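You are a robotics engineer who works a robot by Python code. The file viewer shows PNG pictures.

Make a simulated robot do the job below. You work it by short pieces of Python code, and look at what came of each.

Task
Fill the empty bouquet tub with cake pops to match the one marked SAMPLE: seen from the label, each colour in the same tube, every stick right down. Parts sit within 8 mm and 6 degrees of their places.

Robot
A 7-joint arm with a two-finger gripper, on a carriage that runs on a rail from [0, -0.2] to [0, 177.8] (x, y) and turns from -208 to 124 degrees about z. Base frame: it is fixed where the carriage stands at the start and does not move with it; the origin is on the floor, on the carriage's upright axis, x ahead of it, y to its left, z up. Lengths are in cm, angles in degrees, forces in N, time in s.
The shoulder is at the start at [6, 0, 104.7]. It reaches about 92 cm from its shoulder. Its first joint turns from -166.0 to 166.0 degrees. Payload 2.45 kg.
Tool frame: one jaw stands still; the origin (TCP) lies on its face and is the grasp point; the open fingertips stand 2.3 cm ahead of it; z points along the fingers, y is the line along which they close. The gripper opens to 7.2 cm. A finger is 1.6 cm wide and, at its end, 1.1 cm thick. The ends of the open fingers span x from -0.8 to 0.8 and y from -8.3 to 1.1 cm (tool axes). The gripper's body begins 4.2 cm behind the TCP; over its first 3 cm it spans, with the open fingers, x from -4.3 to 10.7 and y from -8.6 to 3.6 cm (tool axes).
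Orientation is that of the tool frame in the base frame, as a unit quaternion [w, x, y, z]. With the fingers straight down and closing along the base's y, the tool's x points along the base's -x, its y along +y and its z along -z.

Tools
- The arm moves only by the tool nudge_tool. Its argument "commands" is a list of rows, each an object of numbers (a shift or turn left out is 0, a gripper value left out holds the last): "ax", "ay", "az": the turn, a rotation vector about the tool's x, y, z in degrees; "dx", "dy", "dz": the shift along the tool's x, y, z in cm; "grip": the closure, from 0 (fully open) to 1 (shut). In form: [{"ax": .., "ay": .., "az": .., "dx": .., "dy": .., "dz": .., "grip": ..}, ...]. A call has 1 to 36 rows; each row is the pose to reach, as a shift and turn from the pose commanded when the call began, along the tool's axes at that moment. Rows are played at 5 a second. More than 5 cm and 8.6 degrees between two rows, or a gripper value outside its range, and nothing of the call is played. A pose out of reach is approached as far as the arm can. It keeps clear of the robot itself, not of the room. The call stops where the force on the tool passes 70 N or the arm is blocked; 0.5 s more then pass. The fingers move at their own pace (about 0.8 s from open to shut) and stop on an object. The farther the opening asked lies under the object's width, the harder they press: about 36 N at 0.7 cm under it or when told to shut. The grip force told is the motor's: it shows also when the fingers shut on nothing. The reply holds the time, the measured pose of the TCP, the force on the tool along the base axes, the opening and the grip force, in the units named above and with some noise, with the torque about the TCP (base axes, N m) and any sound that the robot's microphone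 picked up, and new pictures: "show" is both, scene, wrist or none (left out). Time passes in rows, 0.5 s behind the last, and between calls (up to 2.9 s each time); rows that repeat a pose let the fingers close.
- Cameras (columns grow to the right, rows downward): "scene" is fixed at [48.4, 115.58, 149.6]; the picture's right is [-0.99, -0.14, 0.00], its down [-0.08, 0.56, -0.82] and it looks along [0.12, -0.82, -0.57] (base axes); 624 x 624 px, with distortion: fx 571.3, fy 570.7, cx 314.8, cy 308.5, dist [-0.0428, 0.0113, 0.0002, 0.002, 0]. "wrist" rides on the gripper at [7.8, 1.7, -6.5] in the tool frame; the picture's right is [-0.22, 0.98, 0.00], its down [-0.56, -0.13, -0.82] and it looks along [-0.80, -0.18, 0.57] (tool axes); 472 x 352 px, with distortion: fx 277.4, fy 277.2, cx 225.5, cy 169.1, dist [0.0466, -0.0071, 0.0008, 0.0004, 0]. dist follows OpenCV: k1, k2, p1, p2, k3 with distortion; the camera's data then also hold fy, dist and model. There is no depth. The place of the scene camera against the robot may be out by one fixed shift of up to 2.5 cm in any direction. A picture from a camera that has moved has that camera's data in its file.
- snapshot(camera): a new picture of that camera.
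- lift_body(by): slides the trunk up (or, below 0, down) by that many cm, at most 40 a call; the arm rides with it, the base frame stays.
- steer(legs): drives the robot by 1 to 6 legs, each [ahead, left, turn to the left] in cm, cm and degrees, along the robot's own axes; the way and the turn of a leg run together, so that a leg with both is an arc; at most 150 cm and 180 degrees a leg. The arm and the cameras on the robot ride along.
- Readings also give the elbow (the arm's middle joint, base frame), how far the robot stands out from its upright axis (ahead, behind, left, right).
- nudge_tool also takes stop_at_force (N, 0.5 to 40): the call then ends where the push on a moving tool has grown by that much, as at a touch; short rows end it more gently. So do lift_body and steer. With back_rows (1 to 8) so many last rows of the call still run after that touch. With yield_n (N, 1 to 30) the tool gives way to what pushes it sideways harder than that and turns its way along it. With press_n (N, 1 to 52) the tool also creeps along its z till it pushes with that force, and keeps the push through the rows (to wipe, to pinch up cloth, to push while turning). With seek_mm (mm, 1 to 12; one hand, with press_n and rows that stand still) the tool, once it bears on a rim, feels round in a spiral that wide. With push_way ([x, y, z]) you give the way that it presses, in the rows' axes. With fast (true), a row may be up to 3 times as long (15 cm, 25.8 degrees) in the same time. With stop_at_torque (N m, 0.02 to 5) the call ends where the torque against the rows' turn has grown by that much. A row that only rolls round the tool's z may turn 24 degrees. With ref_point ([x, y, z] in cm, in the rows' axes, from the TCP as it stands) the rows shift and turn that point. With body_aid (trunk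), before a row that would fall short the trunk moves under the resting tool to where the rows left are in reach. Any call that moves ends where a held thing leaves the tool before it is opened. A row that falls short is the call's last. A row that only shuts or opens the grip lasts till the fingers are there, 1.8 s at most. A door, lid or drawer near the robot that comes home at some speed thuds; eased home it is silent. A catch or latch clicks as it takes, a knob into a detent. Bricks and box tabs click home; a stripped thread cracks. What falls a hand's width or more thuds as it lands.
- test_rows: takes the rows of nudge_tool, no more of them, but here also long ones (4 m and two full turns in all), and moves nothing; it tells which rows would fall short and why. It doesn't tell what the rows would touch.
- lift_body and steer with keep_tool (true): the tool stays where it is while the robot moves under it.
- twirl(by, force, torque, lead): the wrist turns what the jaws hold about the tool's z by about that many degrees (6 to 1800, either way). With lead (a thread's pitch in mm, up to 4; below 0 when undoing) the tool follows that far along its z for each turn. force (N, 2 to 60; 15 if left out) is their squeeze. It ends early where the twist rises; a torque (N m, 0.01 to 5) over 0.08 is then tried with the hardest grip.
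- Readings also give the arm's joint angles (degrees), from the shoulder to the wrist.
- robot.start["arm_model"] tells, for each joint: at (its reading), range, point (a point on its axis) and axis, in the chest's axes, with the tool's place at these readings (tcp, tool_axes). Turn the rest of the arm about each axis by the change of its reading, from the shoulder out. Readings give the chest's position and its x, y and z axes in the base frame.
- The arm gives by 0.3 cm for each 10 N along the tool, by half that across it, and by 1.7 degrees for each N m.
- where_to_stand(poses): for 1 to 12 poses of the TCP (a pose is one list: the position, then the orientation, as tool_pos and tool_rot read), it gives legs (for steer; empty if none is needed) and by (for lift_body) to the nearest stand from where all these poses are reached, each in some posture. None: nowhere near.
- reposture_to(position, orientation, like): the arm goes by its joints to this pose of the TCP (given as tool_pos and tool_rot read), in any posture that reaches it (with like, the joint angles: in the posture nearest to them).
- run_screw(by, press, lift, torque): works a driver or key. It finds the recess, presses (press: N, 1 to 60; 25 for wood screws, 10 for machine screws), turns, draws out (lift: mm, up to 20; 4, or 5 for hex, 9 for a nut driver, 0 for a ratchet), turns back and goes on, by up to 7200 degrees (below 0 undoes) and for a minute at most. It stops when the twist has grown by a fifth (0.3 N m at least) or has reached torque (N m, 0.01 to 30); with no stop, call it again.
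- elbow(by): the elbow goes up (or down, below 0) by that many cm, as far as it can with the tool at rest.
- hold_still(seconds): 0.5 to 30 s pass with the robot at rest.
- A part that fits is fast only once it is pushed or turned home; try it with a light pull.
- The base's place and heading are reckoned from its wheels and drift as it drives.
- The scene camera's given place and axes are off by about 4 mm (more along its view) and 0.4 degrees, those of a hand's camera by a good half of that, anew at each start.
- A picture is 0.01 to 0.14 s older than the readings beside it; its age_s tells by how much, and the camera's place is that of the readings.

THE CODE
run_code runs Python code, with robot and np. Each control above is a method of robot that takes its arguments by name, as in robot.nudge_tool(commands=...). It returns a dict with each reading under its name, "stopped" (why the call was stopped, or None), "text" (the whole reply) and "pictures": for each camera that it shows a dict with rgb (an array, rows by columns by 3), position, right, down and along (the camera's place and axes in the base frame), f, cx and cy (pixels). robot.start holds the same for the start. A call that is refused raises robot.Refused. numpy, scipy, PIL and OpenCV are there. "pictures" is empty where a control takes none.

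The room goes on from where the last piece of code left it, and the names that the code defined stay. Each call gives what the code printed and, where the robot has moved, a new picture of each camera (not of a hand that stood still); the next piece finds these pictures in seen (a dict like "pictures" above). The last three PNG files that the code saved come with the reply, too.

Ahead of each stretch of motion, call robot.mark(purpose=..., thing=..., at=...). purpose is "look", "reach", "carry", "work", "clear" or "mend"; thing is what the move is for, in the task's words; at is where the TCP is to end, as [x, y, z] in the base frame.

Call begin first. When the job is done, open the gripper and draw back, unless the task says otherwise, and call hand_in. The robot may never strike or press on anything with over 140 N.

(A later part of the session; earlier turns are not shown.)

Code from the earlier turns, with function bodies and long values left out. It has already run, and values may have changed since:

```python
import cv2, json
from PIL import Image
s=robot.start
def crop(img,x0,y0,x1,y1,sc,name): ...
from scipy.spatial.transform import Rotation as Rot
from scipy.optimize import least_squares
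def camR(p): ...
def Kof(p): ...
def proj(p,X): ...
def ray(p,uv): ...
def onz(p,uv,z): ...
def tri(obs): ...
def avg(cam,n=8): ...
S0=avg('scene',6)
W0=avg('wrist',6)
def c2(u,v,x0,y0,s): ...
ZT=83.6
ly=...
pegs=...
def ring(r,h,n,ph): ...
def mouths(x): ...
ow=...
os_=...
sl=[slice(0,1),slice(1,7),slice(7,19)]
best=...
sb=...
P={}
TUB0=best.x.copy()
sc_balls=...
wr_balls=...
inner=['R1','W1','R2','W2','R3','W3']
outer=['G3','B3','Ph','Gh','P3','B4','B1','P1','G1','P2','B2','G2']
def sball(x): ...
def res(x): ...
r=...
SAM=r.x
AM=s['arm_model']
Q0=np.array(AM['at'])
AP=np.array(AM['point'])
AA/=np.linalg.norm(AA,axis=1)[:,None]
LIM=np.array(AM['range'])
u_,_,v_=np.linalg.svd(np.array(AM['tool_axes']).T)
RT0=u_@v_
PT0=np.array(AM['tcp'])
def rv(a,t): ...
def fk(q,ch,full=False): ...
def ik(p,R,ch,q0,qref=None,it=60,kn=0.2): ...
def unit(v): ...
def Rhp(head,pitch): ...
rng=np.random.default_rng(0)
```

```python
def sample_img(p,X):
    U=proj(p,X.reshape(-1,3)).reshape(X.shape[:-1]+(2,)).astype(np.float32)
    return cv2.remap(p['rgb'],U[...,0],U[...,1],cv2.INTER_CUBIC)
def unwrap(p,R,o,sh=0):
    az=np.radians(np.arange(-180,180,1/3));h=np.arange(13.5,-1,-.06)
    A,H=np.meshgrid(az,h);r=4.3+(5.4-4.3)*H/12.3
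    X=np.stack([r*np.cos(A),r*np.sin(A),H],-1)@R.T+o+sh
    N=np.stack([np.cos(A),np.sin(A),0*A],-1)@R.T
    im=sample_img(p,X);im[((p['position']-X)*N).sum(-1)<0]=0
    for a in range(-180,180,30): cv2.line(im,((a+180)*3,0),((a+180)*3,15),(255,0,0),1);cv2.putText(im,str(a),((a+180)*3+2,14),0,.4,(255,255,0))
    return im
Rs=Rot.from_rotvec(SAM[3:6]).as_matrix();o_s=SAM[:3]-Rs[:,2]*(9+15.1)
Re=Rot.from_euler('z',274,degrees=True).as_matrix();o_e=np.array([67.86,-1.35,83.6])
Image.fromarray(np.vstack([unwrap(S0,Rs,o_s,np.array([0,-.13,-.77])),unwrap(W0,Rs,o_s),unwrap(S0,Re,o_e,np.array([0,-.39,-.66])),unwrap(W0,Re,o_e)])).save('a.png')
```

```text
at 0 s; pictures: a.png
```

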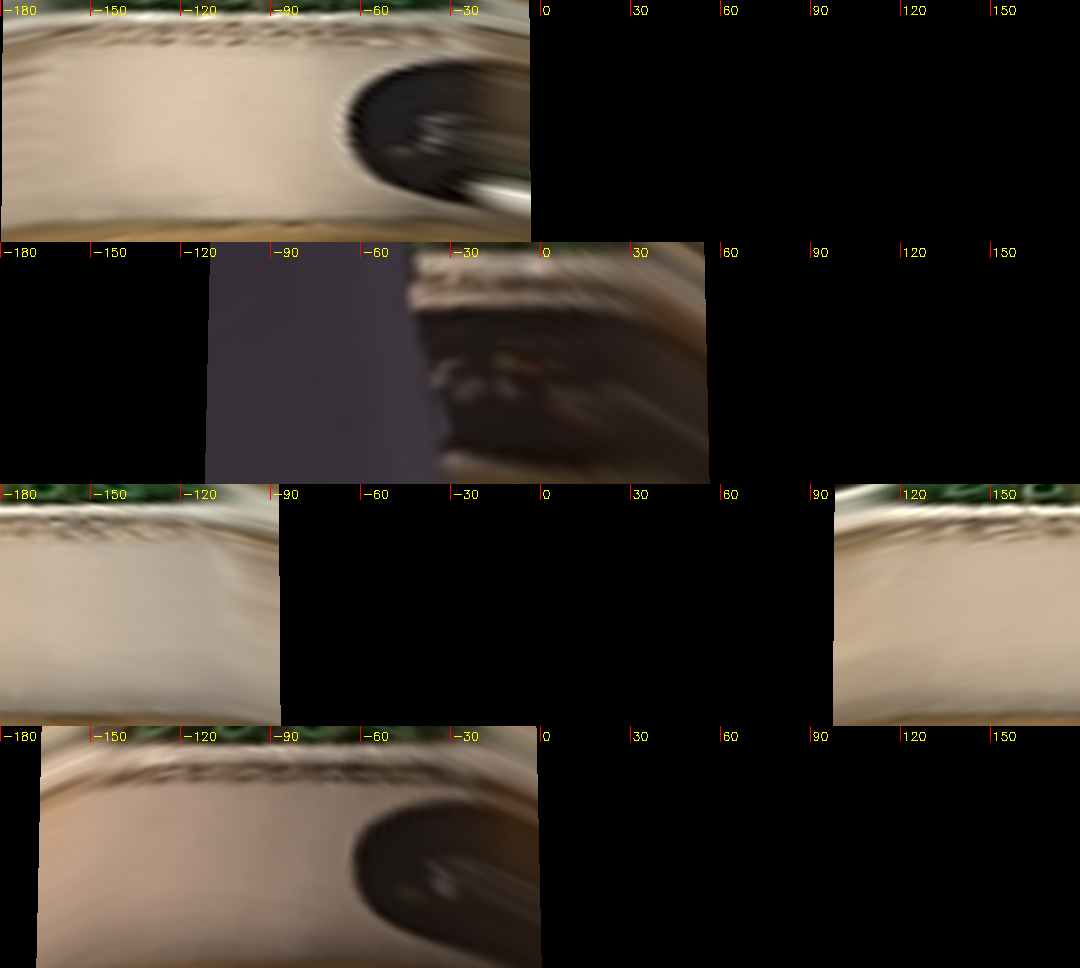

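```python
from scipy.ndimage import gaussian_filter1d
from scipy.spatial.transform import Slerp
ST=dict(s)
def q2R(q): return Rot.from_quat([q[1],q[2],q[3],q[0]]).as_matrix()
def R2q(R): q=Rot.from_matrix(R).as_quat();return [q[3],q[0],q[1],q[2]]
def cur(): return np.array(ST['tool_pos'],float),q2R(ST['tool_rot'])
def ang(Ra,Rb): return np.degrees(np.linalg.norm(Rot.from_matrix(Ra.T@Rb).as_rotvec()))
def dense(wps,blend=0.6):
    # wps: list of (p,R); returns dense smooth path, unit = one full row
    Ps=[wps[0][0]];Qs=[Rot.from_matrix(wps[0][1]).as_quat()]
    for (p0,R0),(p1,R1) in zip(wps[:-1],wps[1:]):
        n=max(1,int(np.ceil(10*max(np.linalg.norm(p1-p0)/4.5,ang(R0,R1)/8))));t=np.arange(1,n+1)/n
        Ps+=list(p0+np.outer(t,p1-p0));Qs+=list(Slerp([0,1],Rot.from_matrix([R0,R1]))(t).as_quat())
    Ps=np.array(Ps);Qs=np.array(Qs)
    for i in range(1,len(Qs)):
        if Qs[i]@Qs[i-1]<0:Qs[i]*=-1
    if blend>0 and len(wps)>2:
        Ps=gaussian_filter1d(np.pad(Ps,((40,40),(0,0)),'edge'),blend*10,axis=0,mode='nearest');Qs=gaussian_filter1d(np.pad(Qs,((40,40),(0,0)),'edge'),blend*10,axis=0,mode='nearest')
    return Ps,Rot.from_quat(Qs)
def resample(Ps,Rs,vl=4.6,va=8.2,ramp=(2,2.5),nmin=2):
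    d=np.maximum(np.linalg.norm(np.diff(Ps,axis=0),axis=1)/vl,np.degrees((Rs[:-1].inv()*Rs[1:]).magnitude())/va)+1e-9
    c=np.r_[0,np.cumsum(d)];n=nmin
    while True:
        k=np.arange(n)+.5;w=np.minimum(1,np.minimum((k+.2)/ramp[0],(n-k)/ramp[1]))
        if w.sum()>=c[-1]:break
        n+=1
    t=np.minimum(np.cumsum(w)/w.sum()*c[-1],c[-1])
    return [(np.array([np.interp(x,c,Ps[:,i]) for i in range(3)]),Slerp(c,Rs)(x).as_matrix()) for x in t]
def torows(poses,grips=None,base=None):
    p0,R0=base if base is not None else cur();rows=[];last=np.zeros(3)
    for i,(p,R) in enumerate(poses):
        d=R0.T@(p-p0);a=Rot.from_matrix(R0.T@R).as_rotvec();n=np.linalg.norm(a)
        if n>1e-6:
            b=a*(n-2*np.pi)/n
            if np.linalg.norm(b-last)<np.linalg.norm(a-last):a=b
        last=a;a=np.degrees(a)
        r=dict(dx=d[0],dy=d[1],dz=d[2],ax=a[0],ay=a[1],az=a[2])
        if grips is not None and grips[i] is not None:r['grip']=grips[i]
        rows.append({k:round(float(v),4) for k,v in r.items()})
    return rows
def simq(poses,q=None,ch=None):
    q=np.array(ST['joint angles'] if q is None else q,float);ch=ST['chest position'] if ch is None else ch;out=[];em=0
    for p,R in poses:
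        q,e=ik(p,R,ch,q,it=15);out.append(q);em=max(em,e)
    return np.array(out),em
LOG=[]
def upd(r,pr=True):
    global ST
    ST={k:v for k,v in r.items() if k!='pictures'};LOG.append(ST)
    if pr:print('t',ST['clock'],'p',ST['tool_pos'],'F',ST['wrist_force'],'w',ST['gripper_width'],ST['finger_force'],'q',ST['joint angles'],'ch',ST['chest position'],'stop',ST['stopped'])
    extra=[l for l in ST['text'].split('\n') if l.split(':')[0] not in s]
    if extra:print(extra)
    return r
r=robot.snapshot(camera='wrist');print({k:v for k,v in r.items() if k!='pictures'})
for i in range(4):
    p=robot.snapshot(camera='wrist')['pictures']['wrist'];print(p['position'].tolist(),p['along'].tolist())
def Ryp(head,pitch): return Rhp(head,pitch)
V1=(np.array([60,5,111.]),Rot.from_euler('y',-20,degrees=True).as_matrix()@Rhp(85,90))
V2=(np.array([66,-5,106.]),Rhp(0,45))
CAMT=np.array([7.8,1.7,-6.5]);p0,R0=cur()
CAMT=R0.T@(W0['position']-p0);CAMR=camR(W0)@R0;print(CAMT,CAMR)
def wcam(p,R):
    d=dict(W0);d['position']=p+R@CAMT;M=CAMR@R.T;d['right'],d['down'],d['along']=M;return d
M0=mouths(TUB0[:9])
for V in (V1,V2):
    U=proj(wcam(*V),M0);print(U.min(0),U.max(0),wcam(*V)['position'])
po=resample(*dense([cur(),V1]));Q,e=simq(po);print(len(po),Q[-1],e)
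po2=resample(*dense([V1,V2]));Q,e=simq(po2,Q[-1]);print(len(po2),Q[-1],e)
print(robot.test_rows(commands=torows(po+po2))['text'])
```

```text
{'stopped': None, 'text': 'taken', 'taken': ''}
[26.48, -8.78, 130.32] [0.7982, -0.1785, -0.5753]
[26.48, -8.78, 130.32] [0.7982, -0.1785, -0.5753]
[26.48, -8.78, 130.32] [0.7982, -0.1785, -0.5753]
[26.48, -8.78, 130.32] [0.7982, -0.1785, -0.5753]
[ 7.72  1.69 -6.51] [[-0.22  0.98 -0.  ]
 [-0.56 -0.13 -0.82]
 [-0.8  -0.18  0.58]]
[223.98 -26.45] [327.63  90.2 ] [ 59.98  12.54 117.92]
[128.83  42.07] [260.5  180.72] [ 66.85  -6.69 116.06]
14 [ -2.57  21.17   4.42  99.16 -18.03  46.51  93.16] 1.363500564405353e-07
13 [ 13.42  27.32   9.74 107.94  35.25   0.4  138.06] 1.4303768300710283e-06
every row is in reach
at 0 s; pictures: scene, wrist
```

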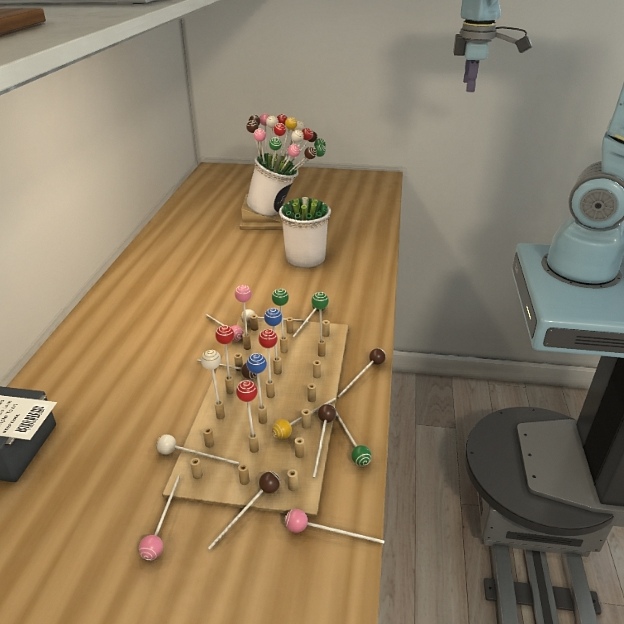

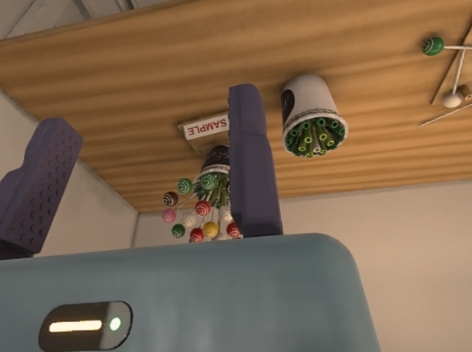

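```python
CAMT=np.array([7.8,1.7,-6.5])
def aim(R,X,uv,d):
    c=wcam(np.zeros(3),R);return np.array(X)-ray(c,uv)*d-c['position'],R
C0=np.array([67.86,-1.35,97.3])
V1=aim(Rot.from_euler('y',-15,degrees=True).as_matrix()@Rhp(80,85),C0,(350,135),21)
V2=aim(Rhp(0,62),C0,(152,140),19)
print(V1[0],V2[0])
for V in (V1,V2):
    U=proj(wcam(*V),M0);print(U.min(0),U.max(0),wcam(*V)['position'])
po=resample(*dense([cur(),V1]));Q,e=simq(po);print(len(po),Q[-1],e)
po2=resample(*dense([V1,V2]));Q,e=simq(po2,Q[-1]);print(len(po2),Q[-1],e)
assert V1[0][2]>103.5 and V2[0][2]>103
robot.mark(purpose='look',thing='tubes of the empty bouquet tub',at=V1[0].round(1).tolist())
r=upd(robot.nudge_tool(commands=torows(po)))
print(cur()[0]-V1[0],ang(cur()[1],V1[1]));print(r['text'])
W1=avg('wrist',10);S1=avg('scene',2);W1['st']=ST;S1['st']=ST
print(W1['position'],wcam(*cur())['position'])
crop(W1['rgb'],0,0,472,352,3,'a.png')
```

```text
[ 60.78   7.11 102.7 ] [ 69.34  -7.41 104.41]
[279.33  62.2 ] [412.57 177.98] [ 61.76  13.91 110.37]
[87.56 60.58] [225.48 195.81] [ 73.18  -9.11 113.81]
15 [ -6.09  29.08   0.3  101.4   -4.46  38.69  91.57] 7.86743731701208e-08
12 [ -4.35  36.29 -18.68  89.31  20.59  35.76 140.27] 5.242187248204227e-08
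Traceback (most recent call last):
  File "code8", line 13, in <module>
    assert V1[0][2]>103.5 and V2[0][2]>103
           ^^^^^^^^^^^^^^^^^^^^^^^^^^^^^^^
AssertionError
at 0 s; pictures: none, as the robot has not moved
```

```python
V1=aim(Rot.from_euler('y',-15,degrees=True).as_matrix()@Rhp(80,85),C0,(350,132),23.5)
V2=aim(Rhp(0,62),C0,(152,140),20)
print(V1[0],V2[0])
po=resample(*dense([cur(),V1]))
robot.mark(purpose='look',thing='tubes of the empty bouquet tub',at=V1[0].round(1).tolist())
r=upd(robot.nudge_tool(commands=torows(po)))
print(cur()[0]-V1[0],ang(cur()[1],V1[1]));print(r['text'])
W1=avg('wrist',10);S1=avg('scene',2);W1['st']=ST;S1['st']=ST
print(W1['position'],wcam(*cur())['position'])
crop(W1['rgb'],0,0,472,352,3,'a.png')
```

```text
[ 59.97   8.78 104.39] [ 69.62  -7.82 105.28]
t 3.5 p [60.01, 8.85, 104.46] F [-0.1, 0.3, 0.1] w 7.2 0.0 q [-8.4, 27.1, 0.1, 101.5, -6.2, 40.8, 94.2] ch [-0.07, 0.04, 104.62] stop None
["joints allow a turn about the tool's z of: [190.0, -310.0]"]
[0.04 0.07 0.07] 0.2868787057390814
clock: 3.5
tool_pos: [60.01, 8.85, 104.46]
tool_rot: [0.057, 0.756, 0.639, 0.132]
wrist_force: [-0.1, 0.3, 0.1]
ft_torque: [0.0, -0.02, -0.01]
gripper_width: 7.2
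finger_force: 0.0
joint angles: [-8.4, 27.1, 0.1, 101.5, -6.2, 40.8, 94.2]
elbow: [27.66, 3.28, 139.19]
joints allow a turn about the tool's z of: [190.0, -310.0]
trunk travel left (down, up): [-53.0, 6.0]
robot x, y, heading: [0.03, -0.08, -0.3]
stands out: [63.0, 22.8, 198.7, 21.9]
chest position: [-0.07, 0.04, 104.62]
chest axes: [[1.0, 0.0, 0.0], [0.0, 1.0, -0.0002], [0.0, 0.0002, 1.0]]
[ 61.08  15.62 112.05] [ 61.02  15.66 112.11]
at 4 s; pictures: scene, wrist, a.png
```

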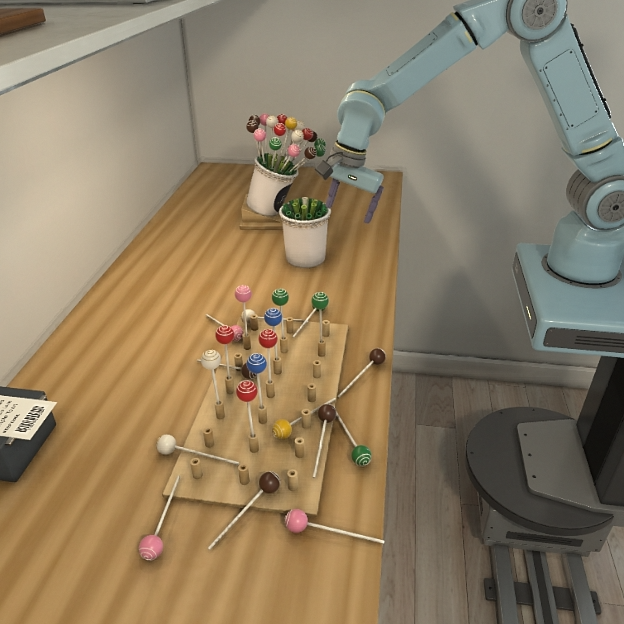

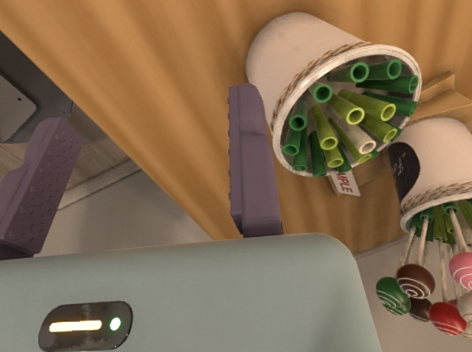

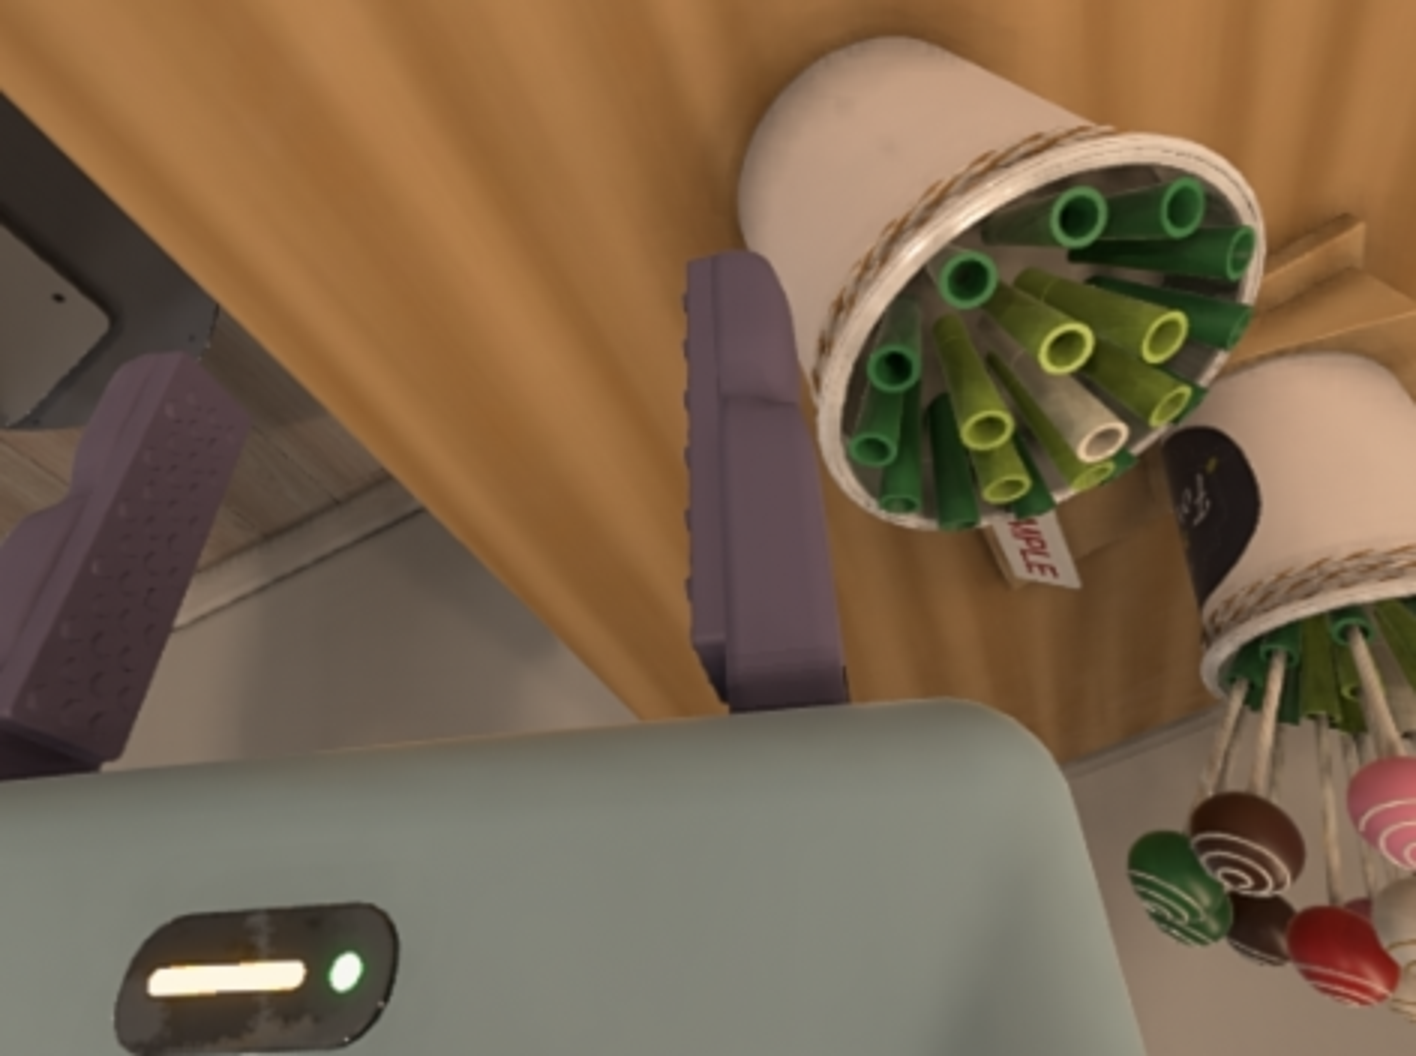

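```python
V2=aim(Rhp(0,58),C0,(362,128),20.5)
print(V2[0]);U=proj(wcam(*V2),M0);print(U.min(0),U.max(0),wcam(*V2)['position'])
po=resample(*dense([cur(),V2]));print(simq(po)[0][-1])
assert V2[0][2]>103
robot.mark(purpose='look',thing='tubes of the empty bouquet tub',at=V2[0].round(1).tolist())
r=upd(robot.nudge_tool(commands=torows(po,base=V1)))
print(cur()[0]-V2[0],ang(cur()[1],V2[1]))
W2=avg('wrist',10);S2=avg('scene',2);W2['st']=ST;S2['st']=ST
print(W2['position'],wcam(*cur())['position'])
crop(W2['rgb'],260,30,472,230,5,'a.png')
```

```text
[ 70.71   6.07 106.4 ]
[286.05  47.12] [438.55 188.47] [ 73.88   4.37 116.05]
[-21.99  36.38 -24.68  88.09  16.65  32.04 158.68]
t 6.3 p [70.65, 5.95, 106.4] F [-0.7, -0.3, -0.2] w 7.2 0.1 q [-23.3, 36.6, -26.8, 88.1, 18.7, 32.4, 157.1] ch [0.01, 0.05, 104.7] stop None
["joints allow a turn about the tool's z of: [60.0, -360.0]"]
[-0.06 -0.12  0.  ] 0.16910197071517796
[ 73.97   4.18 115.98] [ 73.81   4.26 116.05]
at 6 s; pictures: scene, wrist, a.png
```

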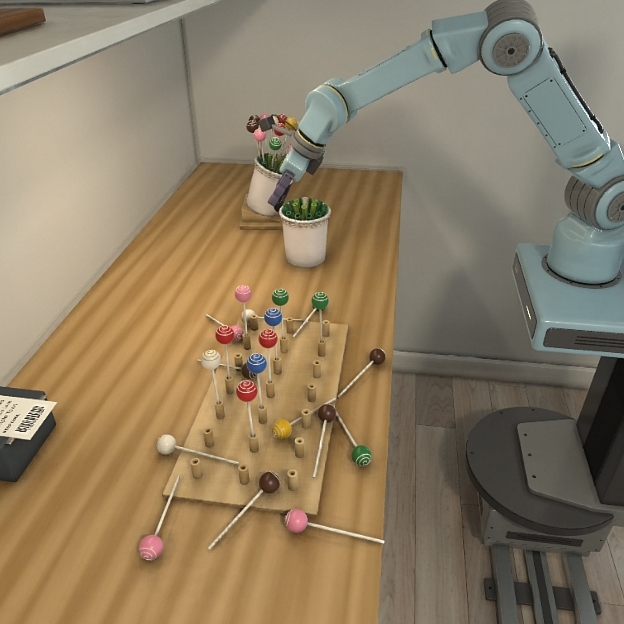

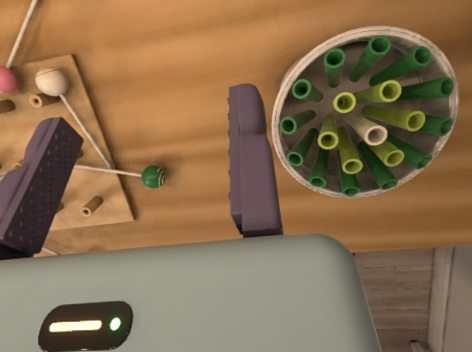

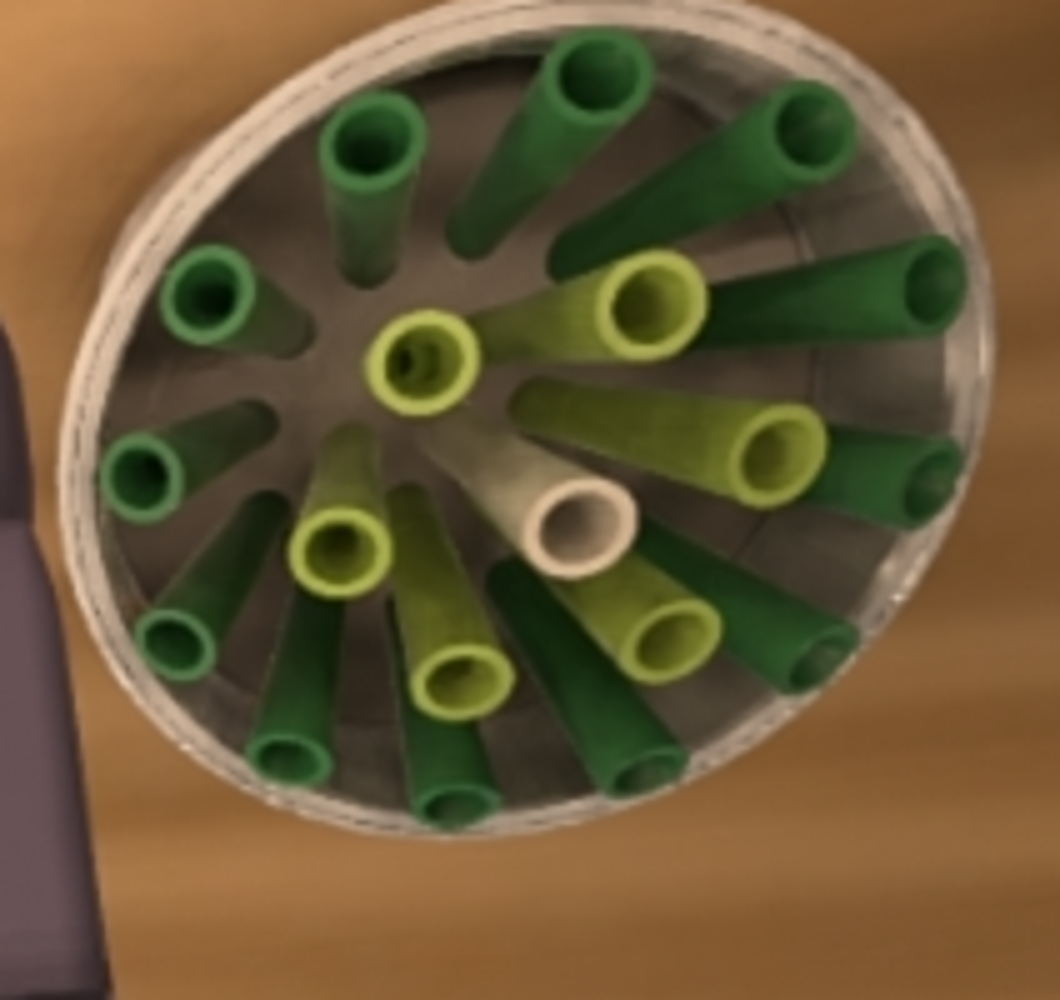

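```python
for W,V in((W1,V1),(W2,V2)):
    Rt=camR(W).T@CAMR;pt=W['position']-Rt@CAMT;st=W['st'];pf,Rf=fk(st['joint angles'],st['chest position'])
    rvd=lambda A,B:np.degrees(Rot.from_matrix(A@B.T).as_rotvec())
    print('cam-cmd',pt-V[0],rvd(Rt,V[1]),'read-cmd',np.array(st['tool_pos'])-V[0],rvd(q2R(st['tool_rot']),V[1]),'fk-cmd',pf-V[0],rvd(Rf,V[1]))
p=robot.snapshot(camera='wrist')['pictures']['wrist'];print(p['position'],r['pictures'].keys(),seen['wrist']['position'],seen['wrist']['along'].tolist(),W2['along'].tolist())
ow2=[[c2(580,527,260,30,5)],[c2(*u,260,30,5) for u in [(422,362),(651,305),(777,454),(669,640),(461,681),(341,552)]],[c2(*u,260,30,5) for u in [(373,140),(597,76),(813,131),(934,284),(932,483),(819,657),(648,771),(456,806),(290,760),(176,644),(142,477),(207,295)]]]
ow1=[[c2(1102,441,0,0,3)],[c2(*u,0,0,3) for u in [(1065,347),(1163,335),(1170,405),(1093,476),(1006,487),(987,429)]],[c2(*u,0,0,3) for u in [(968,278),(1078,216),(1181,208),(1240,252),(896,367),(874,448),(901,503)]]]
def adj(p,dt,dr):
    # shift (camera axes) and turn (camera axes, deg)
    R=camR(p);d=dict(p);d['position']=p['position']+R.T@np.array(dt);M=Rot.from_rotvec(np.radians(dr)).as_matrix().T@R;d['right'],d['down'],d['along']=M;return d
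def res(x):
    M=mouths(x[:9]);r=[]
    for p,o in((W0,ow),(W1,ow1),(W2,ow2)):
        U=proj(adj(p,x[9:12],x[12:15]),M)
        for k in range(3):
            for uv in o[k]:
                d=U[sl[k]]-uv; r+=list(d[np.argmin((d**2).sum(1))])
    return np.r_[np.array(r)/.3,x[9:12]/.25,x[12:15]/.25]
f=least_squares(res,np.r_[TUB0[:9],np.zeros(6)]);x=f.x
print(x,np.degrees(x[[5,8]]),np.sqrt(np.mean(f.fun[:-6]**2))*.3);print((f.fun*.3).round(1))
Wc=adj(W2,x[9:12],x[12:15]);M=mouths(x[:9]);U=proj(Wc,M)
for m,b in [((373,140),(368,265)),((597,76),(471,235)),((813,131),(572,255)),((207,295),(287,335)),((142,477),(250,418)),((648,771),(510,585)),((777,454),(533,402)),((341,552),(357,440)),((461,681),(405,500))]:
    i=np.argmin(((U-c2(*m,260,30,5))**2).sum(1));e=unit(np.r_[M[i,:2]-x[:2],0])
    g=least_squares(lambda t:proj(Wc,M[i]-t[1]*(np.sin(t[0])*e+[0,0,np.cos(t[0])]))[0]-c2(*b,260,30,5),[.3,7])
    print(i,np.degrees(g.x[0]).round(1),g.x[1].round(1))
X1=x.copy()
```

```text
cam-cmd [0.1  0.03 0.01] [-0.16  0.22 -0.11] read-cmd [0.04 0.07 0.07] [-0.13  0.03 -0.25] fk-cmd [-0.03  0.14 -0.02] [-0.01  0.06 -0.08]
cam-cmd [ 0.1  -0.2  -0.07] [-0.09 -0.03 -0.01] read-cmd [-0.06 -0.12  0.  ] [-0.08 -0.05 -0.14] fk-cmd [ 0.09 -0.07  0.25] [-0.14 -0.21 -0.19]
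[ 73.97   4.18 115.98] dict_keys([]) [ 73.97   4.18 115.98] [-0.3711, 0.1788, -0.9112] [-0.3711, 0.1788, -0.9112]
[67.88 -1.49 99.28  2.47 98.33  0.61  4.8  97.17 -0.17 -0.23  0.07  0.06 -0.35  0.19  0.17] [34.98 -9.99] 0.2797183292240943
[ 0.3  0.1 -0.1 -0.  -0.1  0.2 -0.   0.2  0.8 -0.5  0.1 -0.7  0.1  0.3 -0.6  0.2 -0.   0.6 -0.1  0.4 -0.  -0.1 -0.2  0.1  0.3 -0.2  0.  -0.2  0.1  0.1  0.2
  0.2 -0.2 -0.2 -0.4 -0.6  0.2 -0.2 -0.  -0.3  0.1  0.7 -0.   0.4  0.3 -0.2 -0.  -0.1 -0.5  0.3 -0.   0.1 -0.1 -0.4 -0.   0.1  0.3 -0.   0.2 -0.1  0.2  0.1
  0.5  0.2  0.2  0.2 -0.2 -0.  -0.   0.2  0.4 -0.3 -0.3 -0.5 -0.2  0.1 -0.5 -0.   0.   0.4 -0.4  0.2  0.1 -0.2 -0.2 -0.2 -0.2 -0.1 -0.1  0.2  0.2 -0.2 -0.3
  0.1  0.1 -0.4  0.2  0.2]
8 29.7 4.4
7 30.3 4.1
18 30.0 4.0
9 42.8 2.3
10 28.3 4.2
14 23.5 4.1
5 14.9 4.7
2 14.9 4.9
3 14.2 4.8
at 6 s; pictures: none, as the robot has not moved
```

```python
robot.mark(purpose='reach',thing='cake pops at the rack',at=[70.7,50.5,106.4])
r=upd(robot.steer(legs=[[0,44.5,0]]));print(r['text'])
W3=avg('wrist',10);S3=avg('scene',6);W3['st']=ST;S3['st']=ST
crop(W3['rgb'],0,0,472,352,3,'a.png')
```

```text
t 9.2 p [70.72, 50.18, 106.44] F [0.0, -0.5, -0.6] w 7.2 0.0 q [-23.3, 36.6, -26.7, 88.1, 18.6, 32.3, 157.0] ch [-0.02, 44.07, 104.5] stop None
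clock: 9.2
tool_pos: [70.72, 50.18, 106.44]
tool_rot: [0.003, 0.961, -0.001, 0.277]
wrist_force: [0.0, -0.5, -0.6]
ft_torque: [-0.04, -0.02, 0.03]
gripper_width: 7.2
finger_force: 0.0
joint angles: [-23.3, 36.6, -26.7, 88.1, 18.6, 32.3, 157.0]
elbow: [31.31, 53.17, 135.35]
trunk travel left (down, up): [-52.9, 6.1]
robot x, y, heading: [-0.21, 44.14, -0.1]
stands out: [76.2, 22.8, 154.7, 65.3]
chest position: [-0.02, 44.07, 104.5]
chest axes: [[1.0, 0.0016, 0.0], [-0.0016, 1.0, -0.0001], [0.0, 0.0001, 1.0]]
at 9 s; pictures: scene, wrist, a.png
```

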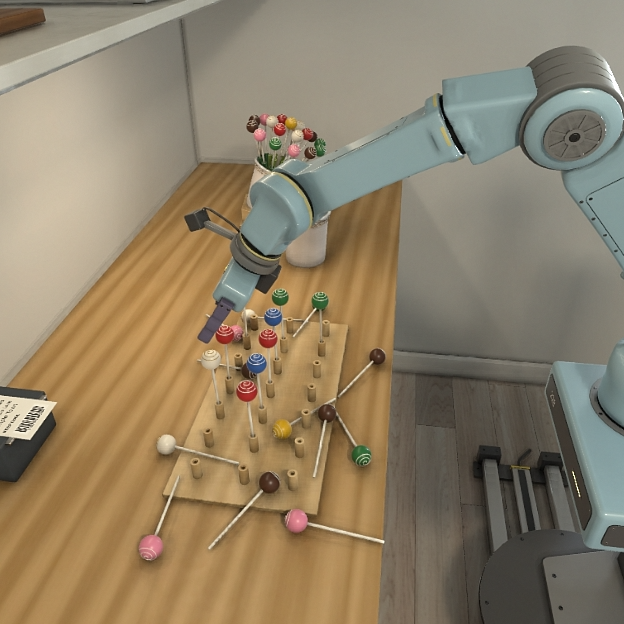

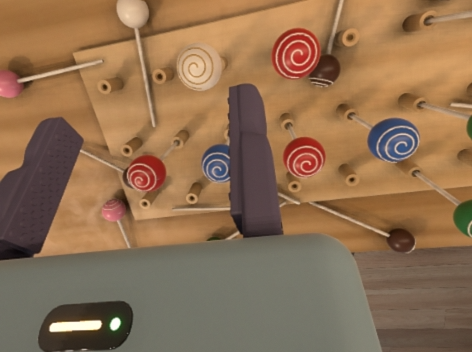

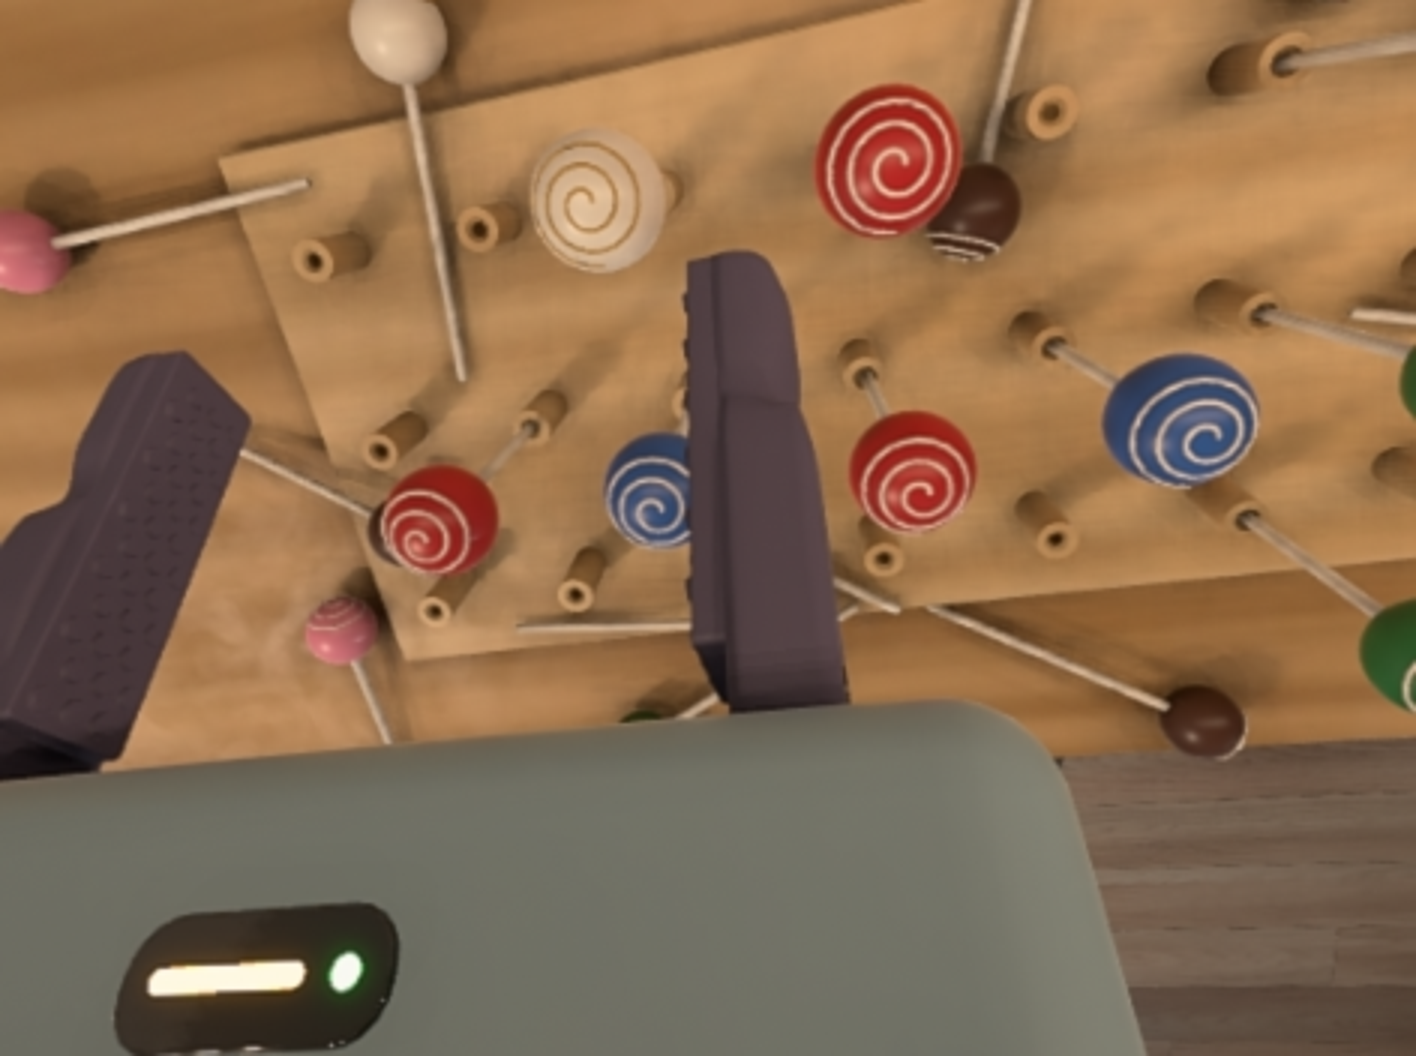

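```python
from scipy.ndimage import map_coordinates, gaussian_filter
def imgf(p):
    if 'fl' not in p: p['fl']=np.array(p['f32'] if 'f32' in p else p['rgb'],np.float32)
    return p['fl']
def prof(p,U,N,t):
    X=(U[:,None,:]+N[:,None,:]*t[None,:,None]).astype(np.float32)
    return cv2.remap(imgf(p),X[...,0],X[...,1],cv2.INTER_CUBIC,borderMode=cv2.BORDER_REPLICATE)
def edges(p,U,N,hw,pol=0,sig=None):
    t=np.arange(-hw-1,hw+1.01,.125);Pf=prof(p,U,N,t)
    G=gaussian_filter1d(Pf,4,axis=1,order=1,mode='nearest')*8
    g=np.linalg.norm(G,axis=2) if pol==0 else np.maximum(pol*G.sum(2)/1.7,0)
    w=np.exp(-.5*(t/(sig or hw))**2)*(np.abs(t)<=hw)
    pk=np.zeros_like(g,bool);pk[:,1:-1]=(g[:,1:-1]>=g[:,:-2])&(g[:,1:-1]>g[:,2:])
    sc=g*w*pk;k=np.clip(sc.argmax(1),1,len(t)-2);i=np.arange(len(U))
    a,b,c=g[i,k-1],g[i,k],g[i,k+1];den=a-2*b+c;off=np.where(np.abs(den)>1e-9,.5*(a-c)/np.where(np.abs(den)>1e-9,den,1),0)
    H,Wd=p['rgb'].shape[:2];ok=(U[:,0]>2)&(U[:,0]<Wd-3)&(U[:,1]>2)&(U[:,1]<H-3)&(sc.max(1)>0)
    return t[k]+np.clip(off,-1,1)*.125,b*ok
def rays(p,U):
    n=cv2.undistortPoints(np.array(U,float).reshape(-1,1,2),Kof(p),np.array(p['dist'],float))[:,0]
    d=np.c_[n,np.ones(len(n))]@camR(p);return d/np.linalg.norm(d,axis=1)[:,None]
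def perp(d):
    a=unit(np.cross(d,[0,0,1.] if abs(d[2])<.9 else [1.,0,0]));return a,np.cross(d,a)
def fit_ball(p,uv,rpx,hws=(3,2,1.2,1.0),n=90,mask=None,gmin=4):
    d=ray(p,uv);al=np.arccos(d@ray(p,(uv[0]+rpx*.707,uv[1]+rpx*.707)))*.5+np.arccos(d@ray(p,(uv[0]-rpx*.707,uv[1]+rpx*.707)))*.5
    return fit_ball_d(p,d,al,hws,n,mask,gmin)
def fit_ball_d(p,d,al,hws=(3,2,1.2,1.0),n=90,mask=None,gmin=4,fixal=False):
    th=np.arange(n)*2*np.pi/n
    for hw in hws:
        a,b=perp(d);e=np.outer(np.cos(th),a)+np.outer(np.sin(th),b)
        U=proj(p,p['position']+d*np.cos(al)+e*np.sin(al));N=proj(p,p['position']+d*np.cos(al*1.01)+e*np.sin(al*1.01))-U;N/=np.linalg.norm(N,axis=1)[:,None]
        o,g=edges(p,U,N,hw);ok=g>gmin
        if mask is not None: ok&=~mask[np.clip(U[:,1].round().astype(int),0,mask.shape[0]-1),np.clip(U[:,0].round().astype(int),0,mask.shape[1]-1)]
        E=(U+N*o[:,None])[ok];D=rays(p,E)
        f=least_squares(lambda x:np.r_[(np.arccos(np.clip(D@unit(d+a*x[0]+b*x[1]),-1,1))-al-x[2])*p['f'],x[2]*p['f']*(30 if fixal else 0)],[0,0,0],loss='cauchy',f_scale=max(.25,hw*.2),x_scale=1e-3)
        d=unit(d+a*f.x[0]+b*f.x[1]);al+=f.x[2]
    return dict(d=d,al=al,uv=proj(p,p['position']+d)[0],E=E,inl=float((np.abs(f.fun)<.5).sum()/n))
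def show(p,box,sc,name,pts=(),lines=(),gam=1):
    x0,y0,x1,y1=box;im=cv2.resize(p['rgb'][y0:y1,x0:x1],None,fx=sc,fy=sc,interpolation=cv2.INTER_CUBIC)
    if gam!=1: im=(255*(im/255.)**gam).astype(np.uint8)
    cols=[(0,255,255),(255,0,255),(255,255,0),(255,0,0)]
    for k,U in enumerate(pts):
        for u in np.atleast_2d(U):
            if np.abs(u).max()<3000:cv2.circle(im,tuple(int(round(v*16)) for v in((u[0]-x0+.5)*sc-.5,(u[1]-y0+.5)*sc-.5)),20,cols[k%4],-1,cv2.LINE_AA,4)
    for k,U in enumerate(lines):
        cv2.polylines(im,[np.round(((np.array(U)-[x0,y0]+.5)*sc-.5)*16).astype(np.int32)],False,cols[0],1,cv2.LINE_AA,4)
    if name:Image.fromarray(im).save(name)
    return im
sB=dict(pinkS=(243.3,293.3),greenS2=(280,296.7),greenS1=(320,300.5),blue1=(273,316.5),redS3=(224.6,334.3),redS2=(267.8,338),whiteS=(210.7,359),blue2=(256.4,362.8),redS1=(246.6,390.5),white1=(248.3,315.7),pink1=(235.5,333),brown1=(249.8,371),brown2=(377,356),yellow=(282,429),brown3=(326.7,413),green2=(361,455.6),white2=(166,444.3),brown4=(269,482),pink2=(296,520.6),pink3=(150.8,547))
OB=[];pts=[]
for n,u in sB.items():
    X=onz(S0,u,96 if ('S' in n or 'blue' in n) else 85.5);dd=X-S0['position'];b=fit_ball_d(S0,ray(S0,u),1.55/np.linalg.norm(dd),hws=(1.5,1,1),fixal=n in('white1','pink1','brown1'));OB.append(('S',n,b));pts.append(b['E'])
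    print(n,b['uv'],round(b['al']*np.linalg.norm(dd),3),round(b['inl'],2))
show(S0,(130,270,400,570),4,'a.png',[np.vstack(pts)])
pts=[]
for n,(u,v,rp) in dict(whiteS=(599,200,70),redS3=(887,161,75),redS2=(913,471,61),blue1=(1180,420,72),redS1=(441,520,55),blue2=(662,491,56),white2=(397,35,49),pink2=(341,630,34),brown2=(1204,722,38),brown1=(971,212,49),pink3=(20,252,45)).items():
    b=fit_ball(W3,c2(u,v,0,0,3),rp/3);OB.append(('W3',n,b));pts.append(b['E']);print(n,b['uv'],round(b['inl'],2))
show(W3,(0,0,472,270),3,'b.png',[np.vstack(pts)])
show(W2,(0,0,200,260),5,'c.png')
```

```text
pinkS [242.71 293.09] 1.491 0.86
greenS2 [279.79 297.13] 1.412 0.88
greenS1 [319.6  300.51] 1.414 0.83
blue1 [272.67 316.74] 1.443 0.84
redS3 [224.29 334.58] 1.416 0.83
redS2 [267.59 338.45] 1.43 0.94
whiteS [210.49 359.13] 1.453 0.81
blue2 [255.95 363.2 ] 1.455 0.81
redS1 [246.23 390.18] 1.484 0.93
white1 [247.82 316.33] 1.469 0.66
pink1 [234.69 332.99] 1.548 0.69
brown1 [250.3  370.18] 1.55 0.63
brown2 [376.79 356.25] 1.403 0.97
yellow [282.06 428.79] 1.428 0.81
brown3 [326.4  412.89] 1.408 0.91
green2 [361.21 455.37] 1.461 0.83
white2 [165.99 443.94] 1.414 0.79
brown4 [269.02 482.11] 1.434 0.9
pink2 [295.89 520.16] 1.45 0.89
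pink3 [150.47 546.99] 1.463 0.91
whiteS [198.89  67.03] 1.01
redS3 [294.63  53.64] 0.87
redS2 [302.99 155.83] 0.73
blue1 [391.51 139.21] 0.9
redS1 [147.22 172.42] 0.89
blue2 [219.76 161.7 ] 0.6
white2 [132.47  10.44] 0.66
pink2 [113.48 209.56] 0.93
brown2 [399.8  239.75] 0.98
brown1 [323.78  70.18] 0.77
pink3 [ 6.28 83.46] 0.54
at 9 s; pictures: a.png, b.png, c.png
```

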